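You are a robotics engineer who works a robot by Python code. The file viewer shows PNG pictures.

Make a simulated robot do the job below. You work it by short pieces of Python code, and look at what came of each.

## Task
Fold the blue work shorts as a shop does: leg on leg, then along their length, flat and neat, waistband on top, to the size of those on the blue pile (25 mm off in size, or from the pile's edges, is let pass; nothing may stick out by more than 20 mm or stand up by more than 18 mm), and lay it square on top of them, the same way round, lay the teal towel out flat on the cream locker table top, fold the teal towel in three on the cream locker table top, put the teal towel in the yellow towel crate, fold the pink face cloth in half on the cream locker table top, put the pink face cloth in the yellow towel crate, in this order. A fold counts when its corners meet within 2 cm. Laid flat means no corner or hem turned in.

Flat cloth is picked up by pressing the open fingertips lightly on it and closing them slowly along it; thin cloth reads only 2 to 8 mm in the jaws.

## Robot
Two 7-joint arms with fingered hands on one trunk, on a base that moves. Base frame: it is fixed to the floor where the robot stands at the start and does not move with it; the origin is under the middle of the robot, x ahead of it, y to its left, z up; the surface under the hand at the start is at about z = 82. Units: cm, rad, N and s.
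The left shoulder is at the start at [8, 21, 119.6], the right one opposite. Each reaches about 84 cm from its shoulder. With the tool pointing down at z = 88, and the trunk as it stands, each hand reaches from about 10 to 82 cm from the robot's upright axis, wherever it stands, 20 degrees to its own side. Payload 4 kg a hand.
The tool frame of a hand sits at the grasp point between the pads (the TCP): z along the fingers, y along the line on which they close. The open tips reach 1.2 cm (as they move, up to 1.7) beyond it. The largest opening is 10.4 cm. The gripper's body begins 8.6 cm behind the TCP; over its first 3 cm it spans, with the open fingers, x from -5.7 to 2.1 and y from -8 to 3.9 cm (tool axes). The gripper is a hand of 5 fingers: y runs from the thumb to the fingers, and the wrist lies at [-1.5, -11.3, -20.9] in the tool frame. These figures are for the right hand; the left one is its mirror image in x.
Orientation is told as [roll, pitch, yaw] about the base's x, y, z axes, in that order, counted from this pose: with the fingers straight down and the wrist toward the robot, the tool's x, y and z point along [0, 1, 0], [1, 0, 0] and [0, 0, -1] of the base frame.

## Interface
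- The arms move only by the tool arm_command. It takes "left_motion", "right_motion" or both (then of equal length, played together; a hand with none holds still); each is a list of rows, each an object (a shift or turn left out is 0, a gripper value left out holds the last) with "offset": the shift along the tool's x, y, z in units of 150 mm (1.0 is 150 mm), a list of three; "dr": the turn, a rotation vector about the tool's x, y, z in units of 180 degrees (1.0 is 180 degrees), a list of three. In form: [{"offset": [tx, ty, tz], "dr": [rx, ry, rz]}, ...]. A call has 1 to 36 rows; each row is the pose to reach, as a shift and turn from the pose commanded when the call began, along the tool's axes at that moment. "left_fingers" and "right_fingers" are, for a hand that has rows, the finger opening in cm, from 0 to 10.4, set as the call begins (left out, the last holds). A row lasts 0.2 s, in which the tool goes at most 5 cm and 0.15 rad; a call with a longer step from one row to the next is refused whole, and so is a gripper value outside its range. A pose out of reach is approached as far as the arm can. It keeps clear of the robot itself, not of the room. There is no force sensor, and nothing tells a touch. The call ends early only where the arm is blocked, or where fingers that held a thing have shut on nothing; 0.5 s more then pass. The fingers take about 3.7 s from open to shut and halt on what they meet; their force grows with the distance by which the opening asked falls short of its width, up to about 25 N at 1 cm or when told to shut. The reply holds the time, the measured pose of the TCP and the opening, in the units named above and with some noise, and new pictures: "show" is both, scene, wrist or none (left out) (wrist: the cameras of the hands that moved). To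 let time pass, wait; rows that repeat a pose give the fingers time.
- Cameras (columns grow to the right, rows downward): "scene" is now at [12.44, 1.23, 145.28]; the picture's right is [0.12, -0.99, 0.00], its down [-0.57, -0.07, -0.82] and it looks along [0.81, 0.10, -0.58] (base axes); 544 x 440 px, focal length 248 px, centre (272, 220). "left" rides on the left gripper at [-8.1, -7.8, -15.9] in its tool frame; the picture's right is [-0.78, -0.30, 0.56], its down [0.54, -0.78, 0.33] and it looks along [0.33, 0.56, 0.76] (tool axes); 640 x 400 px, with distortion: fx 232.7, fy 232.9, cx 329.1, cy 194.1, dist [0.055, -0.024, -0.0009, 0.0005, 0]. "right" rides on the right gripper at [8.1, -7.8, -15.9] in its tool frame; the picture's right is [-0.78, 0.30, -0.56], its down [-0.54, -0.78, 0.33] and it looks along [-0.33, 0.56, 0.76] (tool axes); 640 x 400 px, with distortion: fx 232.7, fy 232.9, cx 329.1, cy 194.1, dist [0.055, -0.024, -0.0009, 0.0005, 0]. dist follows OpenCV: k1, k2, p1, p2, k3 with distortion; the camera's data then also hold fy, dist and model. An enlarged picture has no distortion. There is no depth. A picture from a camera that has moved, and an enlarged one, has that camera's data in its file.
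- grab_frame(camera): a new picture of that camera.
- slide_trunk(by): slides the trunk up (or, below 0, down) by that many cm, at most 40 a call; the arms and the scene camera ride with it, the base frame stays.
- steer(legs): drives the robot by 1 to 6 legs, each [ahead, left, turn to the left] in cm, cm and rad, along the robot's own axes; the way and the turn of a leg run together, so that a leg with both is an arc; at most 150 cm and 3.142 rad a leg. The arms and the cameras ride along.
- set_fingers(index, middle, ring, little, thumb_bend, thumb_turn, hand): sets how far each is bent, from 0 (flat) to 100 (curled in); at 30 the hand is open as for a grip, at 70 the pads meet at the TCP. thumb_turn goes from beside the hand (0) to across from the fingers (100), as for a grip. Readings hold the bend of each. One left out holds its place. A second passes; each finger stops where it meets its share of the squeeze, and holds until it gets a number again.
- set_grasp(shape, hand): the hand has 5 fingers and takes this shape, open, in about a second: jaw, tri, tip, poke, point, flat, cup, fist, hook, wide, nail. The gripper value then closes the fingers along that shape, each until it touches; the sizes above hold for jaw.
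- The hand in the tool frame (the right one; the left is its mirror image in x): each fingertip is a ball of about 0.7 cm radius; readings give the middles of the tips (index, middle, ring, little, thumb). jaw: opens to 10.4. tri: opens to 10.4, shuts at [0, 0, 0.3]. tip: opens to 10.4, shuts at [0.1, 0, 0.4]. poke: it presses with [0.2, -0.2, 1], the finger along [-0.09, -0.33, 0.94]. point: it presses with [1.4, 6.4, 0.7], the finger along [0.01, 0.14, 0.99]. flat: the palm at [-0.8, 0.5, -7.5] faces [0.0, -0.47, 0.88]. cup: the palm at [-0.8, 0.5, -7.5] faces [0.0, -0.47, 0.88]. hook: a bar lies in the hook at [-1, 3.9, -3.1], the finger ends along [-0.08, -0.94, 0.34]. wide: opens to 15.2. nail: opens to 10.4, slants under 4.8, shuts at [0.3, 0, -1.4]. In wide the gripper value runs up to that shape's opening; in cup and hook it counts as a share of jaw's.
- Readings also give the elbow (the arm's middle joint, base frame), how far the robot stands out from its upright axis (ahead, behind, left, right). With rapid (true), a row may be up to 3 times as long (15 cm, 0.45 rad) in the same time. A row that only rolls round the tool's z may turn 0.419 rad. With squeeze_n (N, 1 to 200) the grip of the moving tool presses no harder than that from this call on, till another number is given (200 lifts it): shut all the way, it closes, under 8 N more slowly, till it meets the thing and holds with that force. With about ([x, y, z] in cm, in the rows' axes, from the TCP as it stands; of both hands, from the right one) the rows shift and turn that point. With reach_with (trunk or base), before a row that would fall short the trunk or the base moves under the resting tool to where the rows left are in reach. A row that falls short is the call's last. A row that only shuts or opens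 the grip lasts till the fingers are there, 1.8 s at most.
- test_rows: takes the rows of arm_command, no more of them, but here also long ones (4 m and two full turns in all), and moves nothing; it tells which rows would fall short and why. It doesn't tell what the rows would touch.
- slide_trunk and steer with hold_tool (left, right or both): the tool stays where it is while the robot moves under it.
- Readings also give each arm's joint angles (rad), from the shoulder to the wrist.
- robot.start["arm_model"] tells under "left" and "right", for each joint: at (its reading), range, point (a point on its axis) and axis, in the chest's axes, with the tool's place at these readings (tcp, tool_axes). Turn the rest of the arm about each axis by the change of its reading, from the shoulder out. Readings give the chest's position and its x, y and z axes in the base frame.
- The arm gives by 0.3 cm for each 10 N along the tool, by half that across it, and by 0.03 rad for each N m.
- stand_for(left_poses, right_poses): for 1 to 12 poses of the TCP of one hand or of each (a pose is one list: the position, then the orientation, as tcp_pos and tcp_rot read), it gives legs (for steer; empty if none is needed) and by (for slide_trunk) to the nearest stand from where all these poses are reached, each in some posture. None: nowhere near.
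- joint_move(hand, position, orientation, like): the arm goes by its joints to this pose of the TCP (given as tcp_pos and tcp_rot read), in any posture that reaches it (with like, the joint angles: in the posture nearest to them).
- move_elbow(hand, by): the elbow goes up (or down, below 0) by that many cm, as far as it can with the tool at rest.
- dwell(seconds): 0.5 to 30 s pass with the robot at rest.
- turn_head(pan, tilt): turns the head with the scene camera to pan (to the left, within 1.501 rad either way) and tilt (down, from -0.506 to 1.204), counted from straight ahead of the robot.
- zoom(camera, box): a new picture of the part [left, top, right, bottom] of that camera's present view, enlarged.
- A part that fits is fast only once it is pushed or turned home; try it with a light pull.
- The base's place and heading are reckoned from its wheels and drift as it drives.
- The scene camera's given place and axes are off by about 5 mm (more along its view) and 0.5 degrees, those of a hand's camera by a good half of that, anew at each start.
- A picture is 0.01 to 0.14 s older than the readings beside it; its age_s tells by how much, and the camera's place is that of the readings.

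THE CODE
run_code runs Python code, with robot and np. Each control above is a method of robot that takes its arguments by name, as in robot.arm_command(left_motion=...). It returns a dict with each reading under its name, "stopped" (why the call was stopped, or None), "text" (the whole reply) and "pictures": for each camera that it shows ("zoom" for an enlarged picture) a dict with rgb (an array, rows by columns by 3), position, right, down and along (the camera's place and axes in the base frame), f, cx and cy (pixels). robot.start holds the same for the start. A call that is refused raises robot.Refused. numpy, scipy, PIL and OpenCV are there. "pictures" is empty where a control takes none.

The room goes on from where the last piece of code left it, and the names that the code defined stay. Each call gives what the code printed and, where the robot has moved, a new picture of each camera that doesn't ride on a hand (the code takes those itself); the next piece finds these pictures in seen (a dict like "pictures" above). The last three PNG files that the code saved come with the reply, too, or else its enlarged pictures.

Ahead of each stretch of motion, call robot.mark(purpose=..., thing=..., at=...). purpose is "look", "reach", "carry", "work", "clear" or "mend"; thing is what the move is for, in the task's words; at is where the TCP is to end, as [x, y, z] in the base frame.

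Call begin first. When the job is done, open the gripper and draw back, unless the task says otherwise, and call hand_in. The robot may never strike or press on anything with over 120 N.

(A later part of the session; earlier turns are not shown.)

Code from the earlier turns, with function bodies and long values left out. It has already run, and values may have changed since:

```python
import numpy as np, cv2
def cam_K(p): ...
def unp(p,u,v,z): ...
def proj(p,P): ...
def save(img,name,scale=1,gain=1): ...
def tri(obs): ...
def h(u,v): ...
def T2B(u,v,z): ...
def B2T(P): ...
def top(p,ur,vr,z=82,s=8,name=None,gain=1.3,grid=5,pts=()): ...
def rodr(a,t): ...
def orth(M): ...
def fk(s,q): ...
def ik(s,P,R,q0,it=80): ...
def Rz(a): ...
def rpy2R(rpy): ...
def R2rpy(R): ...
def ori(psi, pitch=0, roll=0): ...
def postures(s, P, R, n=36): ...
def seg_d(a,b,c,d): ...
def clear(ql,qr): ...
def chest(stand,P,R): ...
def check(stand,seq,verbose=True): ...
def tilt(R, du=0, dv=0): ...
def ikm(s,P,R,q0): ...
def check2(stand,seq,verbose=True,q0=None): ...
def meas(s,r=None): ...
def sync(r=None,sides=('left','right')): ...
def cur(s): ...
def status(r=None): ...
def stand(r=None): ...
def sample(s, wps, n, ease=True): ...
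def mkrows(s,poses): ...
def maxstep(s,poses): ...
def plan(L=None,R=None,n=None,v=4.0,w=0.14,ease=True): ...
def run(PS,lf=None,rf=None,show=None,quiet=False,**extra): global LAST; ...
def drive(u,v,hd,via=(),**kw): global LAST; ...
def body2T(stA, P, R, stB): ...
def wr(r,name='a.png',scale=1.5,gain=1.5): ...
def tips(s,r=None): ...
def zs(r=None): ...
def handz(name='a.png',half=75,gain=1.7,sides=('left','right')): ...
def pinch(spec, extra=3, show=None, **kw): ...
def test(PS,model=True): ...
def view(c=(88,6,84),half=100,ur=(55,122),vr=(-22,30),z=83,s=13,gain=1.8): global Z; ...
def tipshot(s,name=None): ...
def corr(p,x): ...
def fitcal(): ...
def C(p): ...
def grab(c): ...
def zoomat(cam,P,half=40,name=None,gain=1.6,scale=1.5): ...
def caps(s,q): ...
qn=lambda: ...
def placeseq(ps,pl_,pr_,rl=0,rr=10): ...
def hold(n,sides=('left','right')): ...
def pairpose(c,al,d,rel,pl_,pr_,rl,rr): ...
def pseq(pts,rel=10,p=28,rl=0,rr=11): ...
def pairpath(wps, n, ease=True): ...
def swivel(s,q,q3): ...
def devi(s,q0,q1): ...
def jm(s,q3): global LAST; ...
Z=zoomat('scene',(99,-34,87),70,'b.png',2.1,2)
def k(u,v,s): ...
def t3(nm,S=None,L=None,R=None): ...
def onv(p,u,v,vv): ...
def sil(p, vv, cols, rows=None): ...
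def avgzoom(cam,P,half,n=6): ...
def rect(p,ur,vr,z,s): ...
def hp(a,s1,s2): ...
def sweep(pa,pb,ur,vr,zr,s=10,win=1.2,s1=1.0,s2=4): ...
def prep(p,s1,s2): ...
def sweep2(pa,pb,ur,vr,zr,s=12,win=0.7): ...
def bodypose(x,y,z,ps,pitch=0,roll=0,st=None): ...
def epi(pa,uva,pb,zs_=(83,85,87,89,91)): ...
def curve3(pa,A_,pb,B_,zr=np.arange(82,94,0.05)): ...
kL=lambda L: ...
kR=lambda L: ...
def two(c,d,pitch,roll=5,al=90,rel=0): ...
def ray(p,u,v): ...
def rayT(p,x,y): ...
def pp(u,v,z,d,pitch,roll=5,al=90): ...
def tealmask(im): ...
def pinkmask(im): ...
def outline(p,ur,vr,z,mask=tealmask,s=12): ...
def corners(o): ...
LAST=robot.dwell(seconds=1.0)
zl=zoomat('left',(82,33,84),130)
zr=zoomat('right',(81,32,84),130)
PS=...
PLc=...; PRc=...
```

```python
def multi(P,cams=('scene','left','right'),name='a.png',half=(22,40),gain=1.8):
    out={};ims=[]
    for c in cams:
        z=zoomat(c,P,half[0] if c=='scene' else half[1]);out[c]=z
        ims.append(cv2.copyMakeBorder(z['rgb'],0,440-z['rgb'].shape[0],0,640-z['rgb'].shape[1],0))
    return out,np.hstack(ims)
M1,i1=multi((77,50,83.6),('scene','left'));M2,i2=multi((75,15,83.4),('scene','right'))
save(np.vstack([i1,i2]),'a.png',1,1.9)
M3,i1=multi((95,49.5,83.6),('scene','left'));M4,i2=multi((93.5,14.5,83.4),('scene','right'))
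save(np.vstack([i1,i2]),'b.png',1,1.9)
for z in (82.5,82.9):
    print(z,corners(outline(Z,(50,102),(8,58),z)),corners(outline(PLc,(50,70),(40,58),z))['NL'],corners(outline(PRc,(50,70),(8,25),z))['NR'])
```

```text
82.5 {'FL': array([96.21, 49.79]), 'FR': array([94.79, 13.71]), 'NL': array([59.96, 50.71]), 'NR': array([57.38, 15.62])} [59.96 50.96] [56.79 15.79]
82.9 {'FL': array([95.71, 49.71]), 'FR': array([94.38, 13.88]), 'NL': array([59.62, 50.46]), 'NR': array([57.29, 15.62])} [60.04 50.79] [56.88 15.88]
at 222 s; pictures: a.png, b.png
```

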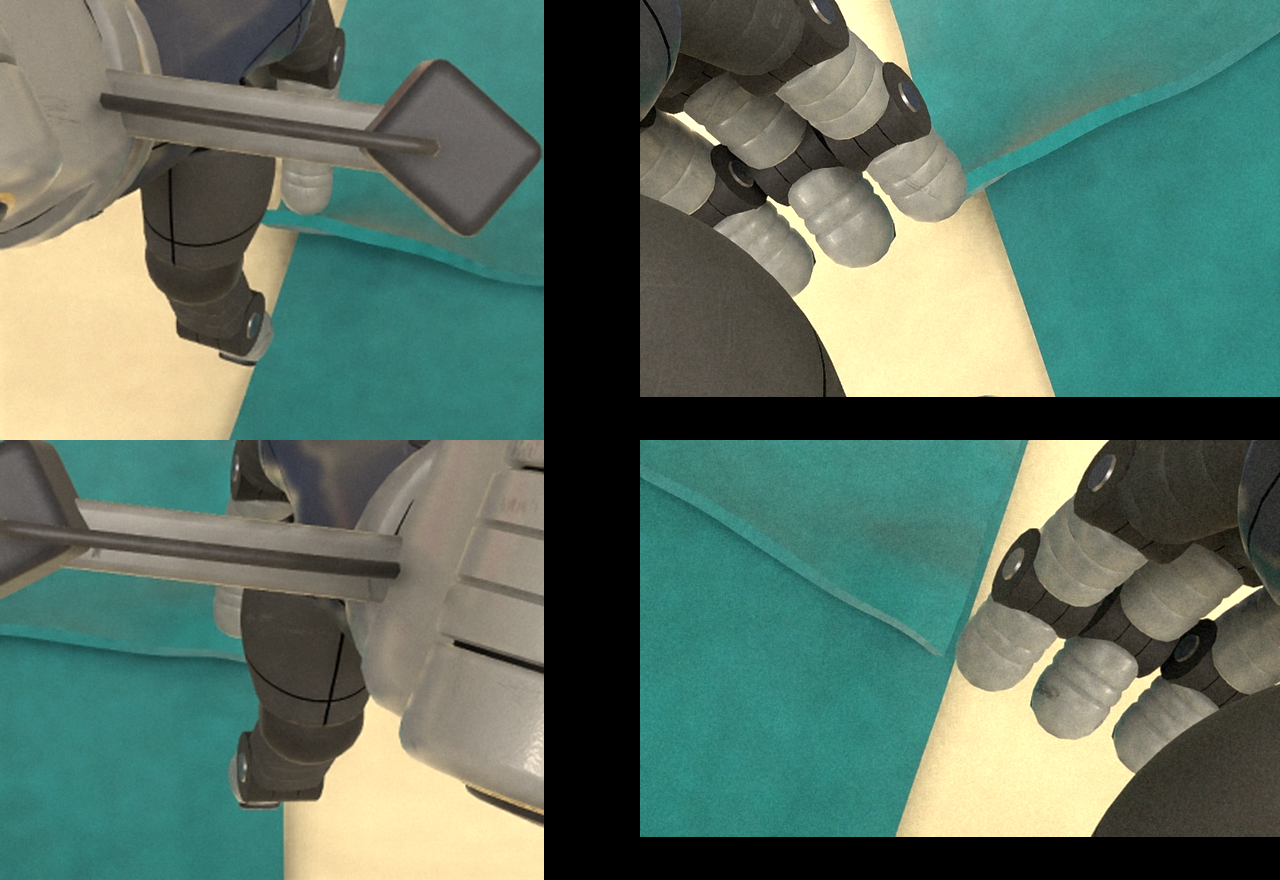

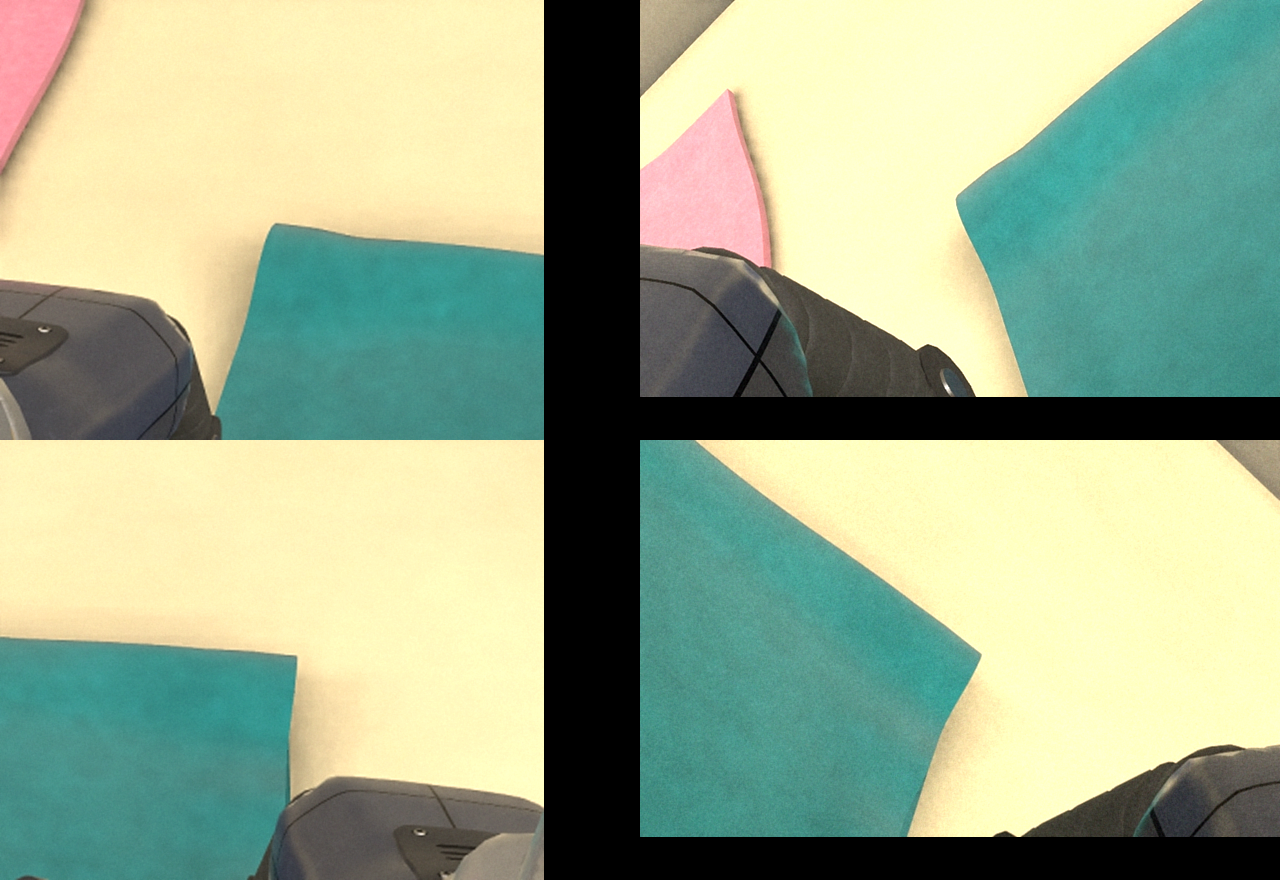

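```python
def T3(obs):
    X,e=tri(obs);return B2T(X).round(2),np.round(e,1).tolist()
print('foldL',T3([(M3['scene'],275,225),(M3['left'],958-640,200)]))
print('foldR',T3([(M4['scene'],297,657-440),(M4['right'],981-640,655-440)]))
print('hemL',T3([(M1['scene'],268,217),(M1['left'],968-640,190)]))
for z in (83.0,83.4,83.8,84.2): print(z,'hemR',B2T(unp(M2['right'],941-640,652-440,z)),'hemL',B2T(unp(M1['left'],968-640,190,z)),B2T(unp(M1['scene'],268,217,z)), 'hemR-scene edge',B2T(unp(M2['scene'],240,655-440,z)))
# crate
pz=zoomat('scene',(80,108,85),75,'a.png',1.5,2)
```

```text
foldL (array([95.01, 49.59, 83.6 ]), [[-1.5, 0.3], [1.0, -1.2]])
foldR (array([94.64, 13.4 , 82.67]), [[4.1, 3.9], [-1.6, -4.9]])
hemL (array([80.19, 51.42, 80.07]), [[2.9, 5.4], [-5.8, -2.4]])
83.0 hemR [74.65 15.36 83.  ] hemL [77.72 50.04 83.  ] [77.89 50.61 83.  ] hemR-scene edge [75.44 15.89 83.  ]
83.4 hemR [74.37 15.55 83.4 ] hemL [77.41 49.87 83.4 ] [77.55 50.48 83.4 ] hemR-scene edge [75.11 16.   83.4 ]
83.8 hemR [74.1  15.73 83.8 ] hemL [77.1 49.7 83.8] [77.2  50.35 83.8 ] hemR-scene edge [74.78 16.11 83.8 ]
84.2 hemR [73.82 15.92 84.2 ] hemL [76.79 49.53 84.2 ] [76.86 50.22 84.2 ] hemR-scene edge [74.46 16.22 84.2 ]
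at 222 s; pictures: a.png
```

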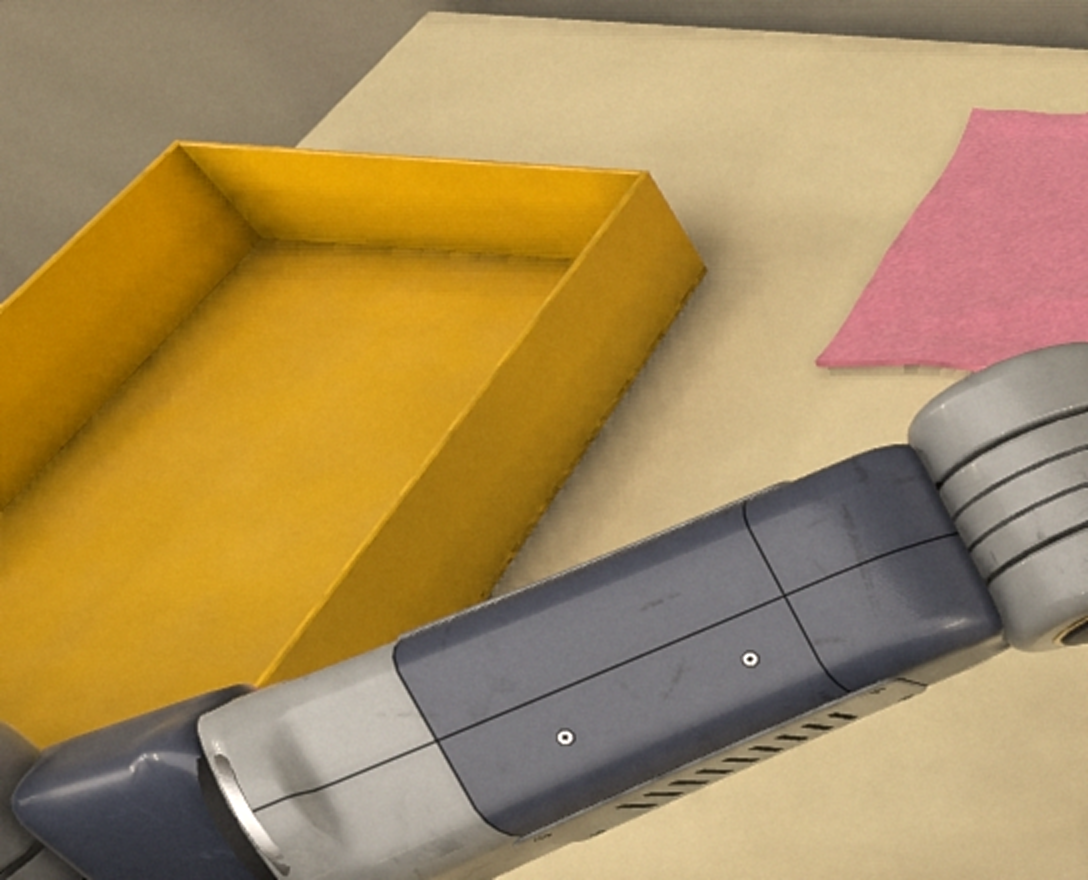

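```python
robot.mark(purpose='reach',thing='teal towel',at=T2B(59.1,48.3,83.25).tolist())
PS=plan(L=[(0.5,(60.8,48.2,88.5),ori(-5,4,0)),(0.8,(59.1,48.3,84.8),ori(-6,3.5,0)),(1,(59.1,48.3,83.22),ori(-6,3.5,0))],
        R=[(0.5,(58.6,18.2,88.5),ori(-2,4,0)),(0.8,(56.8,18.2,84.8),ori(-1,3.5,0)),(1,(56.8,18.2,83.22),ori(-1,3.5,0))],n=10)
if test(PS):
    run(PS,lf=4.5,rf=4.5);zs();handz()
```

```text
n [10, 10] [array([2.15, 0.01]), array([2.19, 0.01])] every row is in reach
model err 0.0 0.0 min clr 7.9 at 0
t 224.3 stopped None stand [16.83 30.48] -0.5 chest z 119.54
left T [59.   48.27 83.4 ] err [-0.1  -0.03  0.18] rerr 0.004 w 4.35 psi -6 z [ 0.06 -0.01 -1.  ] elb [ 31.39  76.99 104.5 ] q [ 1.27  1.02 -2.05  2.09  0.25 -1.09  1.07]
right T [56.85 18.27 83.44] err [0.05 0.07 0.22] rerr 0.005 w 4.46 psi -1 z [ 0.07  0.   -1.  ] elb [ 41.66 -12.66 108.6 ] q [ 0.85  1.16 -2.12  2.12  0.2  -1.34  1.62]
left cmd 83.22 dz 0.18 tip z [83.24 83.26 83.64 84.77 82.91] w 4.35 [52.0, 53.0, 53.0, 53.0, 54.0, 100.0]
right cmd 83.22 dz 0.22 tip z [83.19 83.2  83.66 84.87 82.98] w 4.46 [53.0, 53.0, 52.0, 53.0, 52.0, 100.0]
at 224 s; pictures: scene, a.png
```

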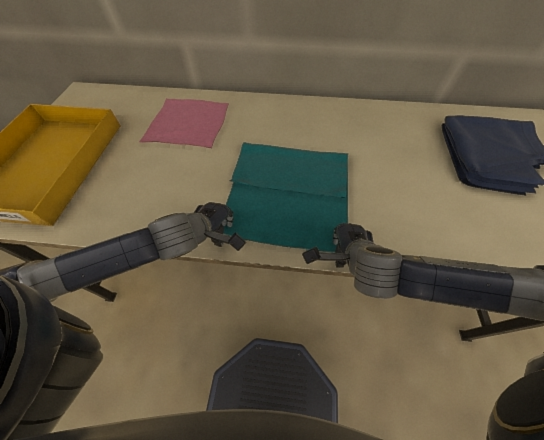

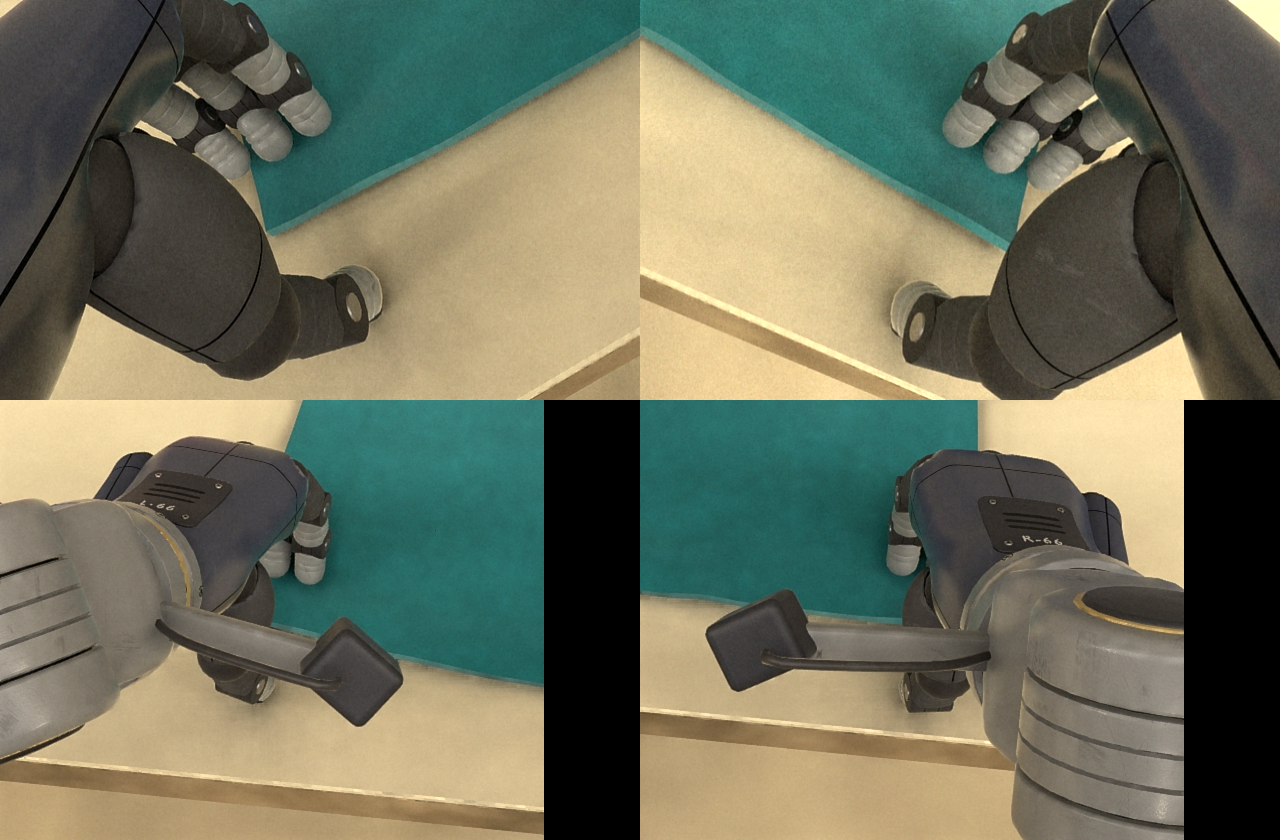

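```python
pinch({'left':(1.8,83.12),'right':(1.8,83.12)});zs()
handz('b.png')
robot.mark(purpose='work',thing='teal towel',at=T2B(93.5,47.2,86).tolist())
PL,_=cur('left');PR,_=cur('right');print(PL,PR)
PS=plan(L=[(1,PL+[1.6,0,5.5],ori(-4,-3,0))],R=[(1,PR+[1.6,0.0,5.5],ori(-2,-3,0))],n=5)
if test(PS): run(PS);handz()
```

```text
left cmd 83.12 dz 0.24 tip z [82.97 83.06 83.36 84.58 83.28] w 0.0 [71.0, 71.0, 72.0, 72.0, 73.0, 100.0]
right cmd 83.12 dz 0.35 tip z [83.05 83.09 83.47 84.76 83.33] w 0.0 [71.0, 71.0, 72.0, 72.0, 72.0, 100.0]
[60.89 48.11 83.12] [58.6  18.17 83.12]
n [5, 5] [array([1.55, 0.03]), array([1.55, 0.03])] every row is in reach
model err 0.0 0.0 min clr 8.3 at 4
t 229.3 stopped None stand [16.83 30.48] -0.5 chest z 119.56
left T [62.54 48.1  88.61] err [ 0.05 -0.02 -0.01] rerr 0.003 w 0.0 psi -4 z [-0.05  0.   -1.  ] elb [ 37.63  76.45 107.9 ] q [ 1.04  1.16 -1.72  2.02  0.65 -1.28  1.  ]
right T [60.28 18.15 88.49] err [ 0.08 -0.01 -0.13] rerr 0.003 w 0.0 psi -2 z [-0.05 -0.   -1.  ] elb [ 43.9  -12.39 112.4 ] q [ 0.78  1.31 -1.83  2.05  0.62 -1.36  1.44]
at 229 s; pictures: scene, b.png, a.png
```

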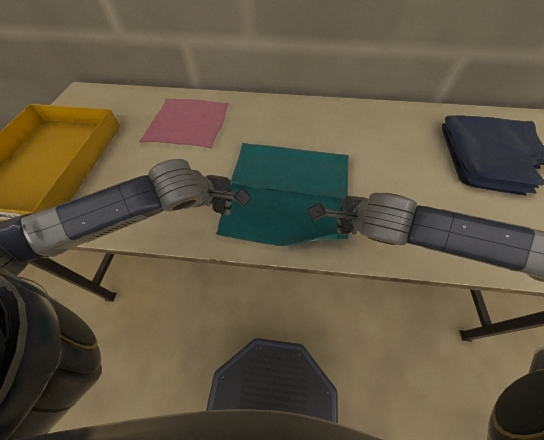

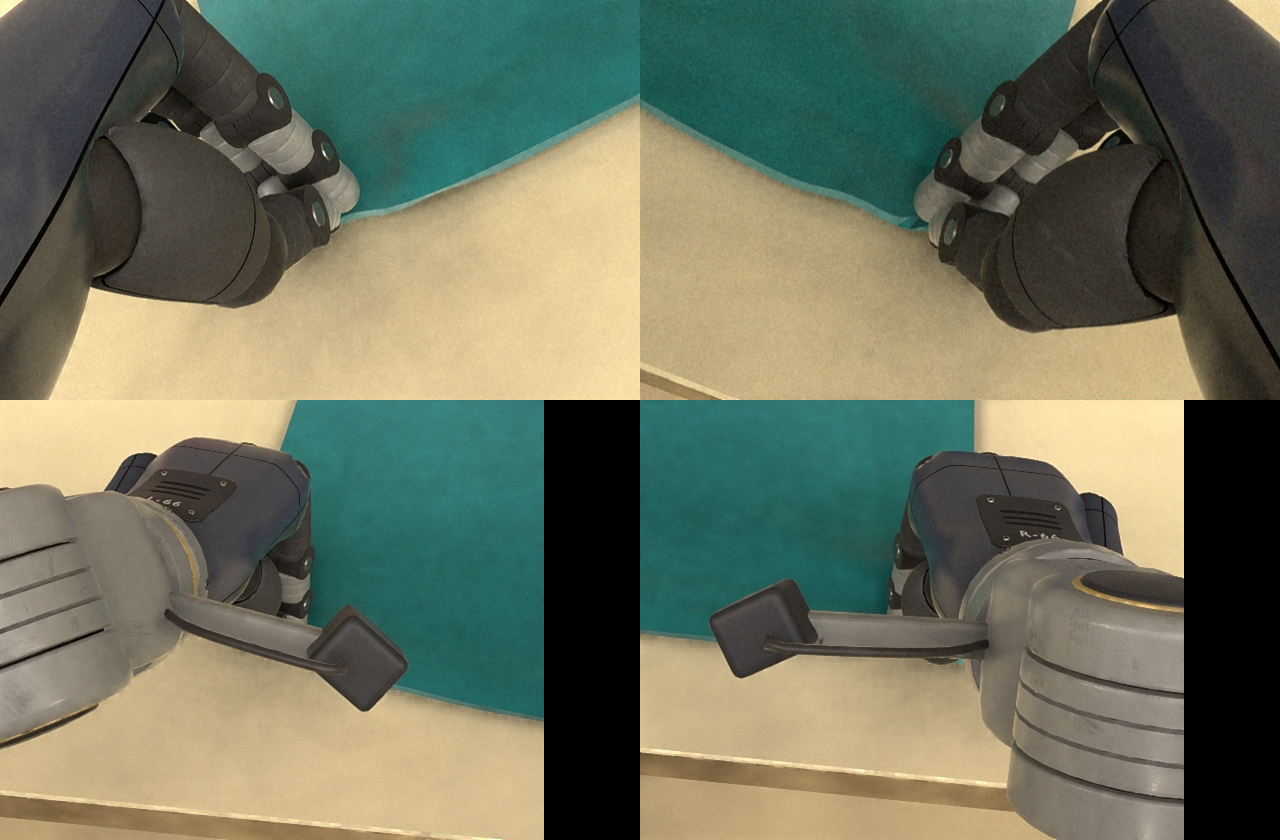

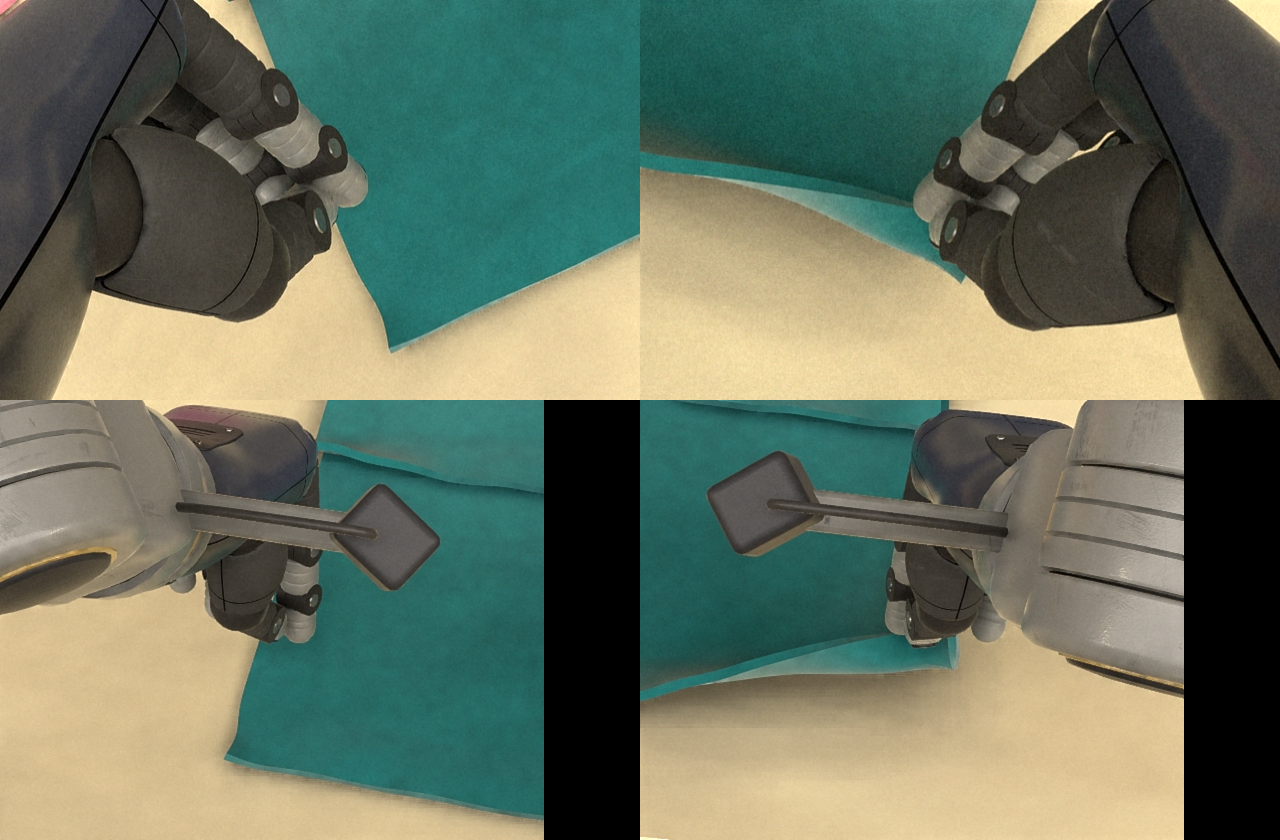

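```python
status();zs()
PLc=grab('left');Z=zoomat('scene',(75,33,83),80,'b.png',1.6,2)
top(Z,(50,102),(8,58),z=82.8,s=16,name='c.png',gain=1.6)
zl=zoomat('left',(61,48,82.7),90)
top(zl,(53,70),(36,56),z=82.6,s=40,name='a.png',grid=1,gain=1.7)
print(corners(outline(PLc,(50,70),(40,58),82.7))['NL'])
```

```text
t 229.3 stopped None stand [16.83 30.48] -0.5 chest z 119.56
left T [62.54 48.1  88.61] err [ 0.05 -0.02 -0.01] rerr 0.003 w 0.0 psi -4 z [-0.05  0.   -1.  ] elb [ 37.63  76.45 107.9 ] q [ 1.04  1.16 -1.72  2.02  0.65 -1.28  1.  ]
right T [60.28 18.15 88.49] err [ 0.08 -0.01 -0.13] rerr 0.003 w 0.0 psi -2 z [-0.05 -0.   -1.  ] elb [ 43.9  -12.39 112.4 ] q [ 0.78  1.31 -1.83  2.05  0.62 -1.36  1.44]
left cmd 88.62 dz -0.01 tip z [88.18 88.18 88.6  89.82 88.68] w 0.0 [71.0, 71.0, 71.0, 71.0, 74.0, 100.0]
right cmd 88.62 dz -0.13 tip z [88.06 88.08 88.51 89.78 88.43] w 0.0 [71.0, 71.0, 72.0, 72.0, 73.0, 100.0]
[59.12 50.62]
at 229 s; pictures: b.png, c.png, a.png
```

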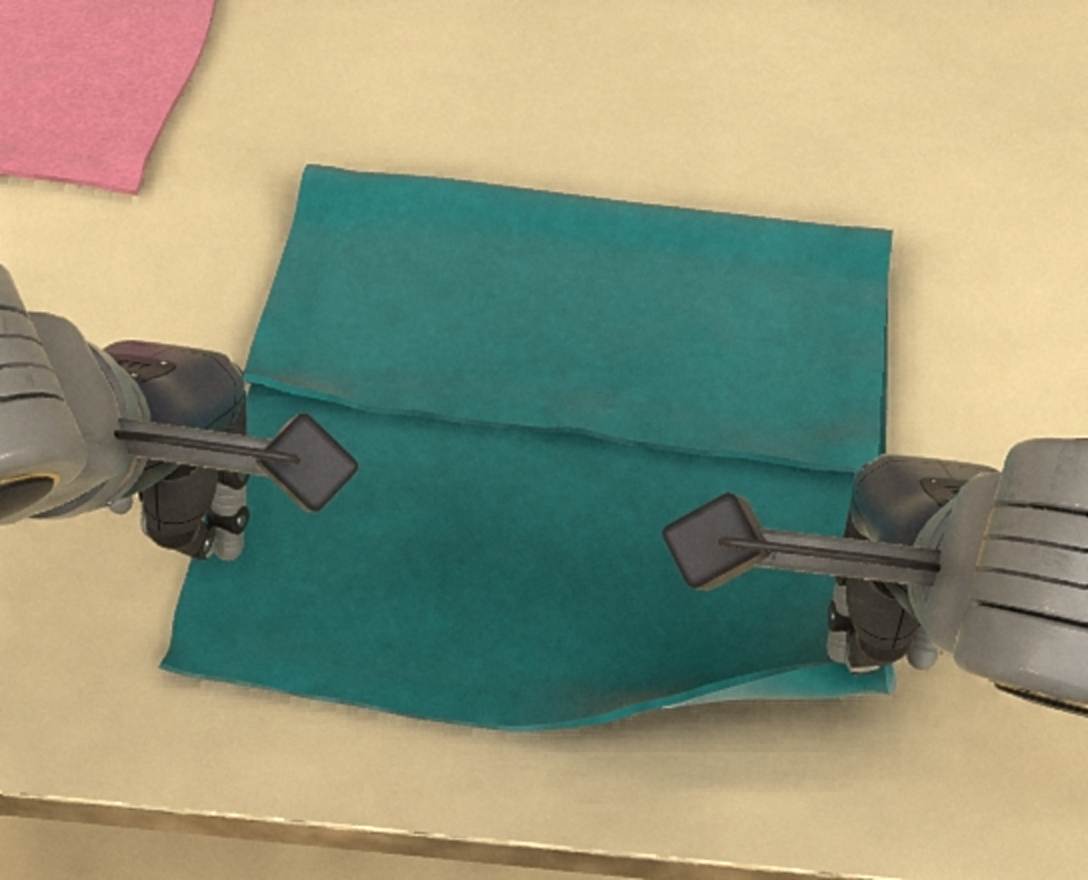

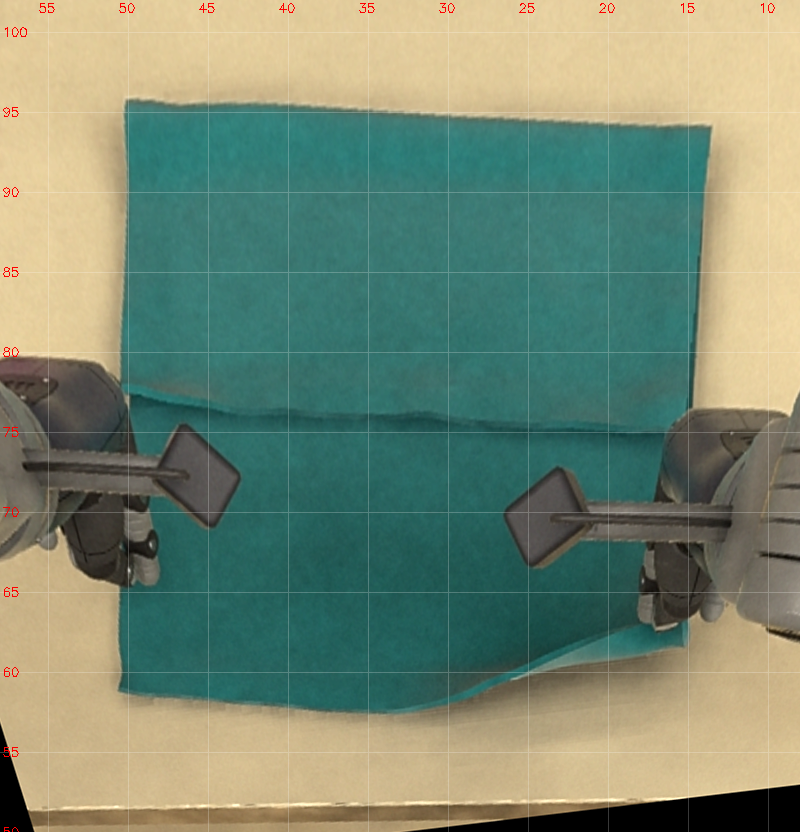

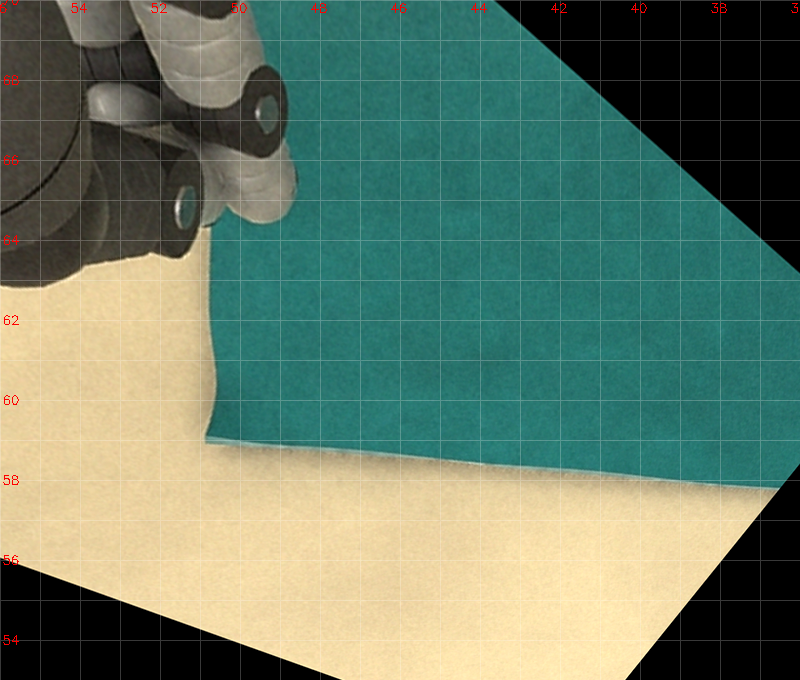

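```python
robot.mark(purpose='mend',thing='teal towel',at=T2B(59.6,48.0,83.2).tolist())
PS=plan(L=[(0.45,(60.4,48.0,87.0),ori(-4,1,0)),(0.8,(59.6,48.0,84.6),ori(-4,3,0)),(1,(59.6,48.0,83.15),ori(-4,3,0))],n=10,ease=False)
run(PS,lf=5.2,quiet=True);zs()
def pinch2(spec,extra=3,**kw):
    # spec: side -> (shift along y, z, psi, pitch0, pitch1)
    n=max(int(np.ceil(LAST[s+'_grip_width']/2.8/0.2)) for s in spec);PS={}
    for s,(d,z,ps,p0,p1) in spec.items():
        P,R=cur(s);y=R[:,1].copy();y[2]=0;y/=np.linalg.norm(y);ns=LAST[s+'_grip_width']/2.8/0.2
        PS[s]=[]
        for i in range(n+extra):
            a=min(1,(i+1)/ns);PS[s].append((np.r_[(P+y*d*a)[:2],z],ori(ps,p0+(p1-p0)*a*a,0)))
    return run(PS,lf=0 if 'left' in spec else None,rf=0 if 'right' in spec else None,quiet=True,**kw)
z1=zoomat('left',cur('left')[0],75)
pinch2({'left':(2.0,83.08,-4,3,11)});zs()
z2=zoomat('left',cur('left')[0],75)
save(np.hstack([z1['rgb'],z2['rgb']]),'a.png',1,1.7)
```

```text
left cmd 83.15 dz 0.21 tip z [83.18 83.16 83.61 84.82 82.86] w 5.15 [50.0, 50.0, 50.0, 50.0, 50.0, 100.0]
right cmd 88.62 dz -0.09 tip z [88.1  88.12 88.55 89.82 88.47] w 0.0 [71.0, 71.0, 72.0, 72.0, 73.0, 100.0]
left cmd 83.08 dz 0.35 tip z [83.2  83.1  83.39 84.67 82.98] w 0.0 [71.0, 71.0, 72.0, 72.0, 70.0, 100.0]
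right cmd 88.62 dz -0.12 tip z [88.07 88.09 88.52 89.79 88.44] w 0.0 [71.0, 71.0, 72.0, 72.0, 73.0, 100.0]
at 235 s; pictures: scene, a.png
```

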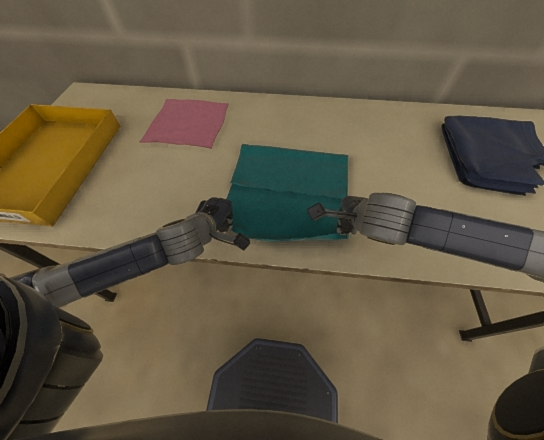

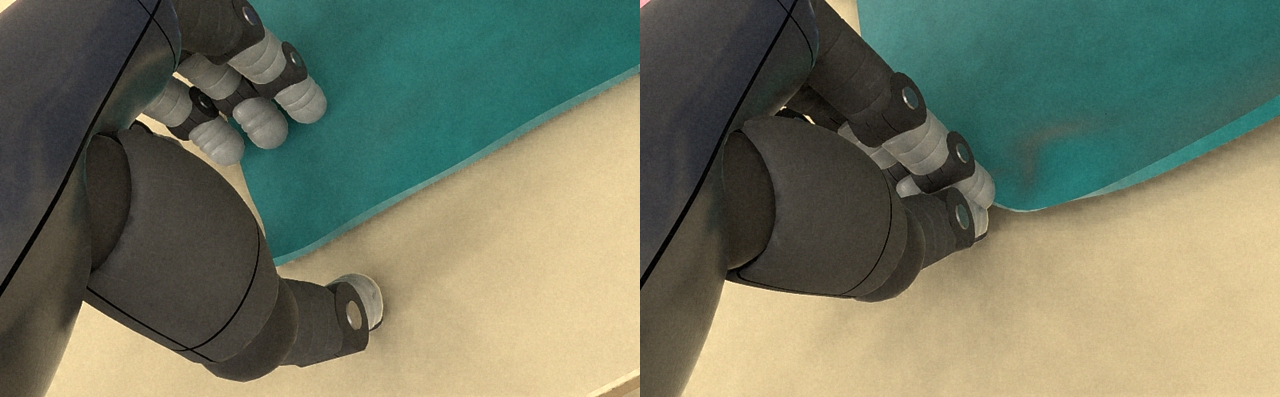

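```python
PL,_=cur('left');print(PL)
PS=plan(L=[(1,(62.9,47.9,88.6),ori(-4,-3,0))],n=5)
run(PS);handz()
Z=zoomat('scene',(75,33,83),80,'b.png',1.6,2)
top(Z,(50,102),(8,58),z=82.8,s=16,name='c.png',gain=1.6);
```

```text
[61.6  47.86 83.08]
t 236.3 stopped None stand [16.83 30.48] -0.5 chest z 119.58
left T [62.86 47.86 88.66] err [-0.04 -0.04  0.06] rerr 0.003 w 0.0 psi -4 z [-0.05  0.01 -1.  ] elb [ 38.05  76.18 107.79] q [ 1.03  1.16 -1.71  2.    0.65 -1.28  0.99]
right T [60.25 18.19 88.52] err [ 0.05  0.03 -0.1 ] rerr 0.004 w 0.0 psi -2 z [-0.05 -0.   -1.  ] elb [ 43.9  -12.39 112.4 ] q [ 0.78  1.31 -1.83  2.05  0.62 -1.36  1.44]
at 236 s; pictures: scene, a.png, b.png, c.png
```

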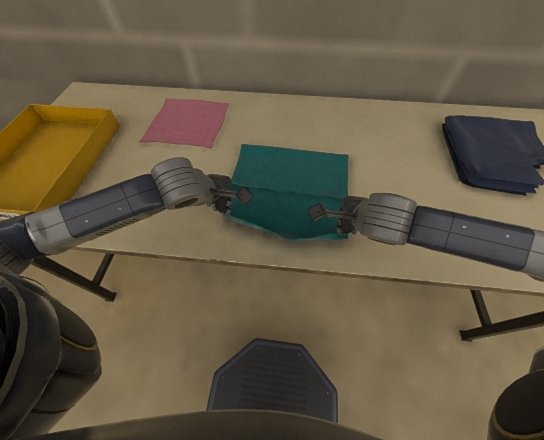

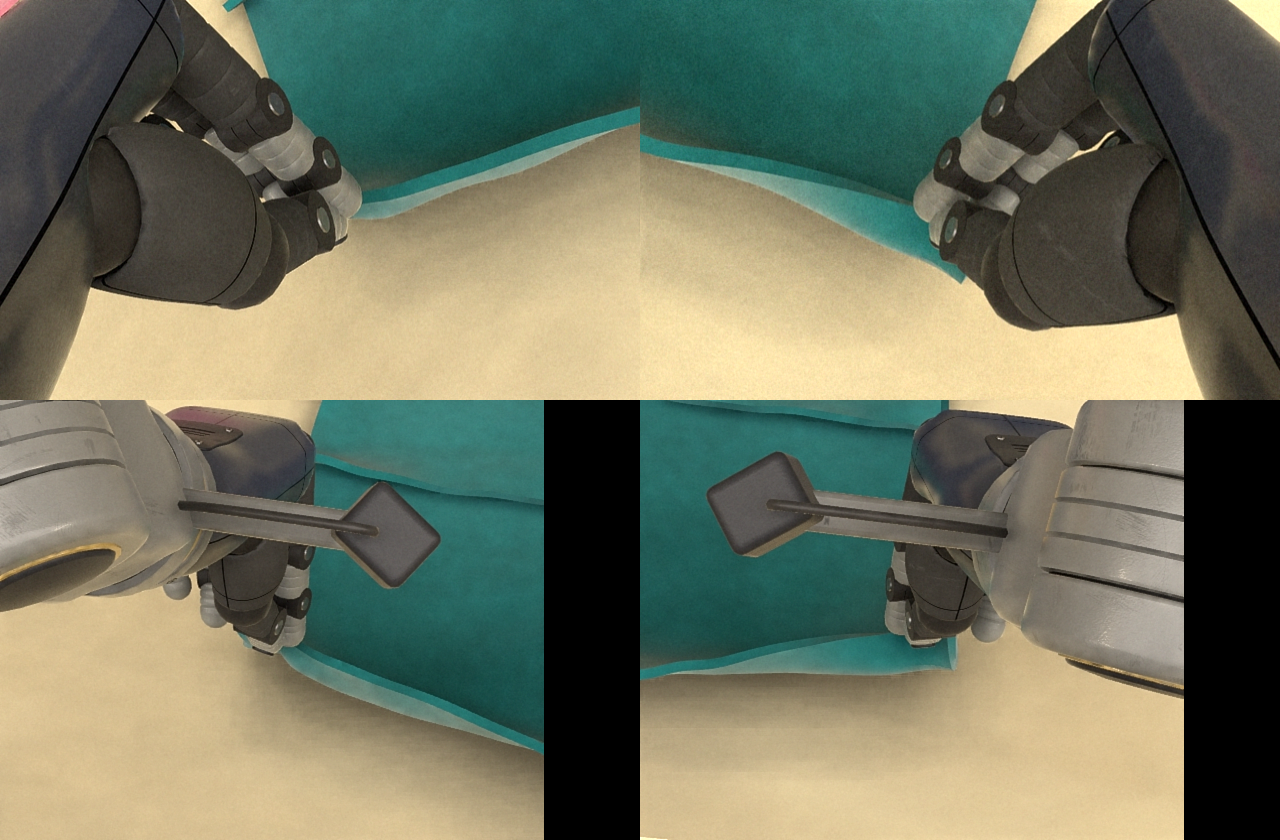

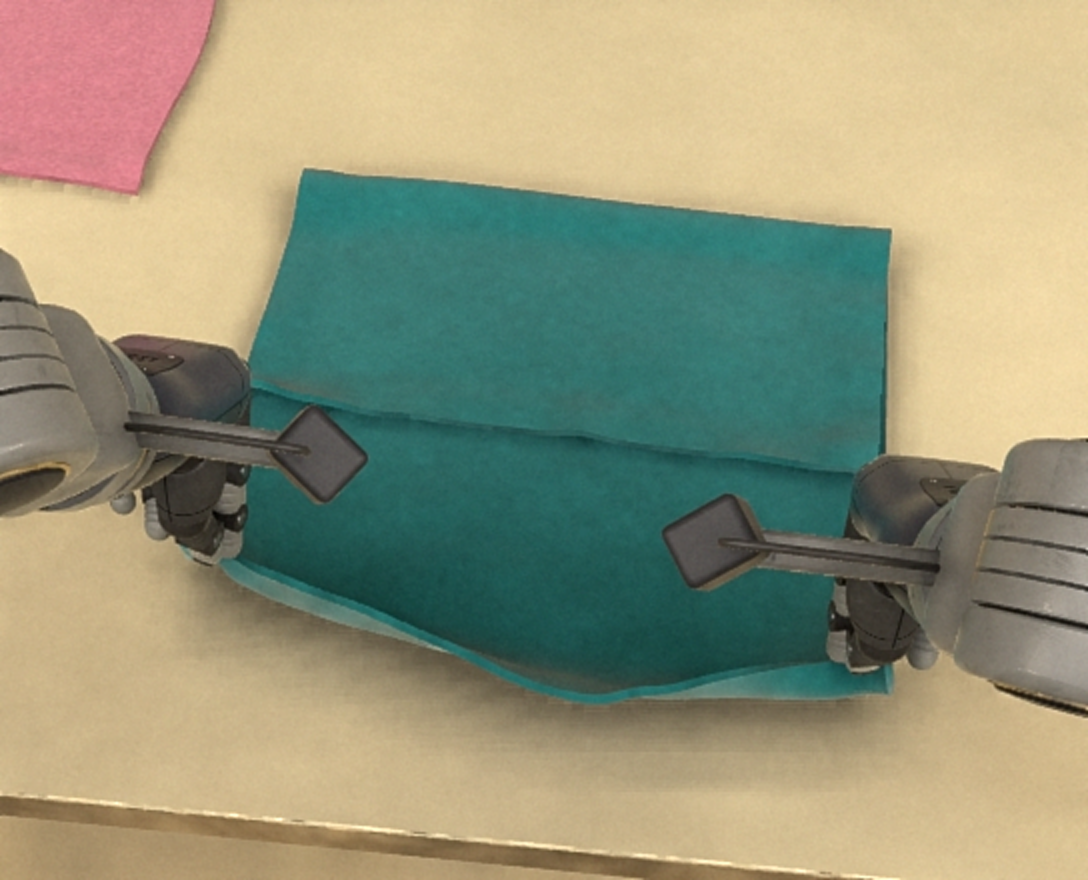

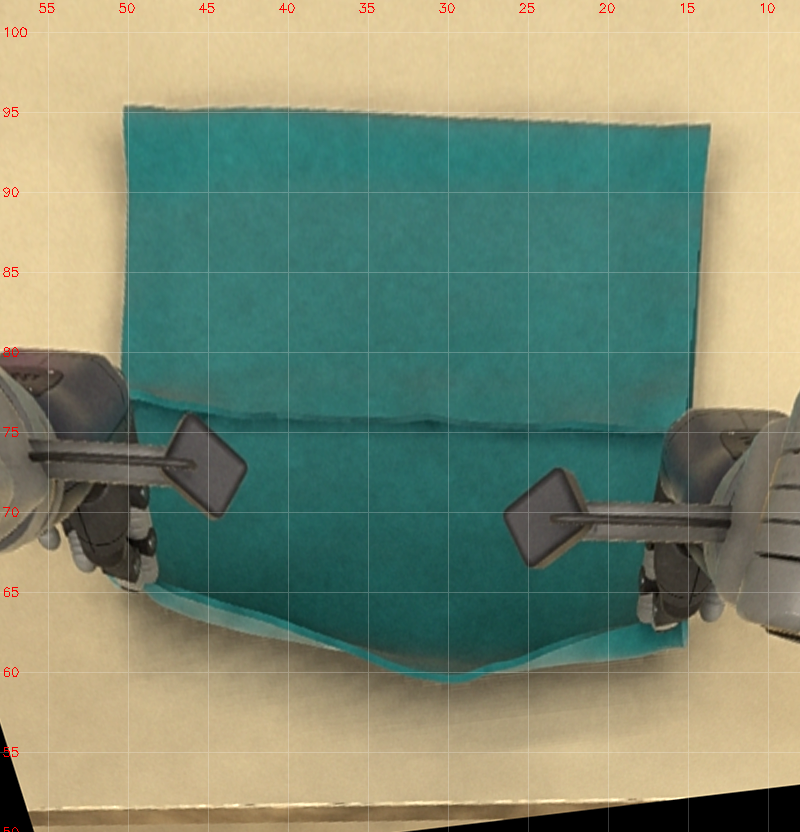

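```python
robot.mark(purpose='work',thing='teal towel',at=T2B(92.3,47.1,86.2).tolist())
PS=plan(L=[(1,(67.4,47.9,94.0),ori(-3,-10,0))],R=[(1,(65.6,17.7,94.0),ori(-3,-10,0))],n=4)
if test(PS):
    run(PS,quiet=True)
    r=drive(34.8,29.9,-0.5)
    view(c=(84,33,83),half=100,ur=(60,105),vr=(8,58),z=83.5,s=16,gain=1.6)
    handz(half=110)
```

```text
n [4, 4] [array([2.23, 0.04]), array([2.42, 0.04])] every row is in reach
model err 0.0 0.0 min clr 8.1 at 0
legs [[17.97 -0.43 -0.  ]]
t 239.8 stopped None stand [35.07 30.25] -0.6 chest z 119.61
left T [85.55 46.99 93.95] err [0. 0. 0.] rerr 0.0 w 0.0 psi -3 z [-0.17  0.01 -0.98] elb [ 61.41  73.77 111.7 ] q [ 0.84  1.31 -1.47  1.78  0.98 -1.41  0.87]
right T [83.63 16.94 93.87] err [0. 0. 0.] rerr 0.0 w 0.0 psi -3 z [-0.17  0.01 -0.98] elb [ 63.97 -11.83 116.1 ] q [ 0.7   1.45 -1.59  1.82  1.01 -1.4   1.2 ]
at 240 s; pictures: scene, b.png, c.png, a.png
```

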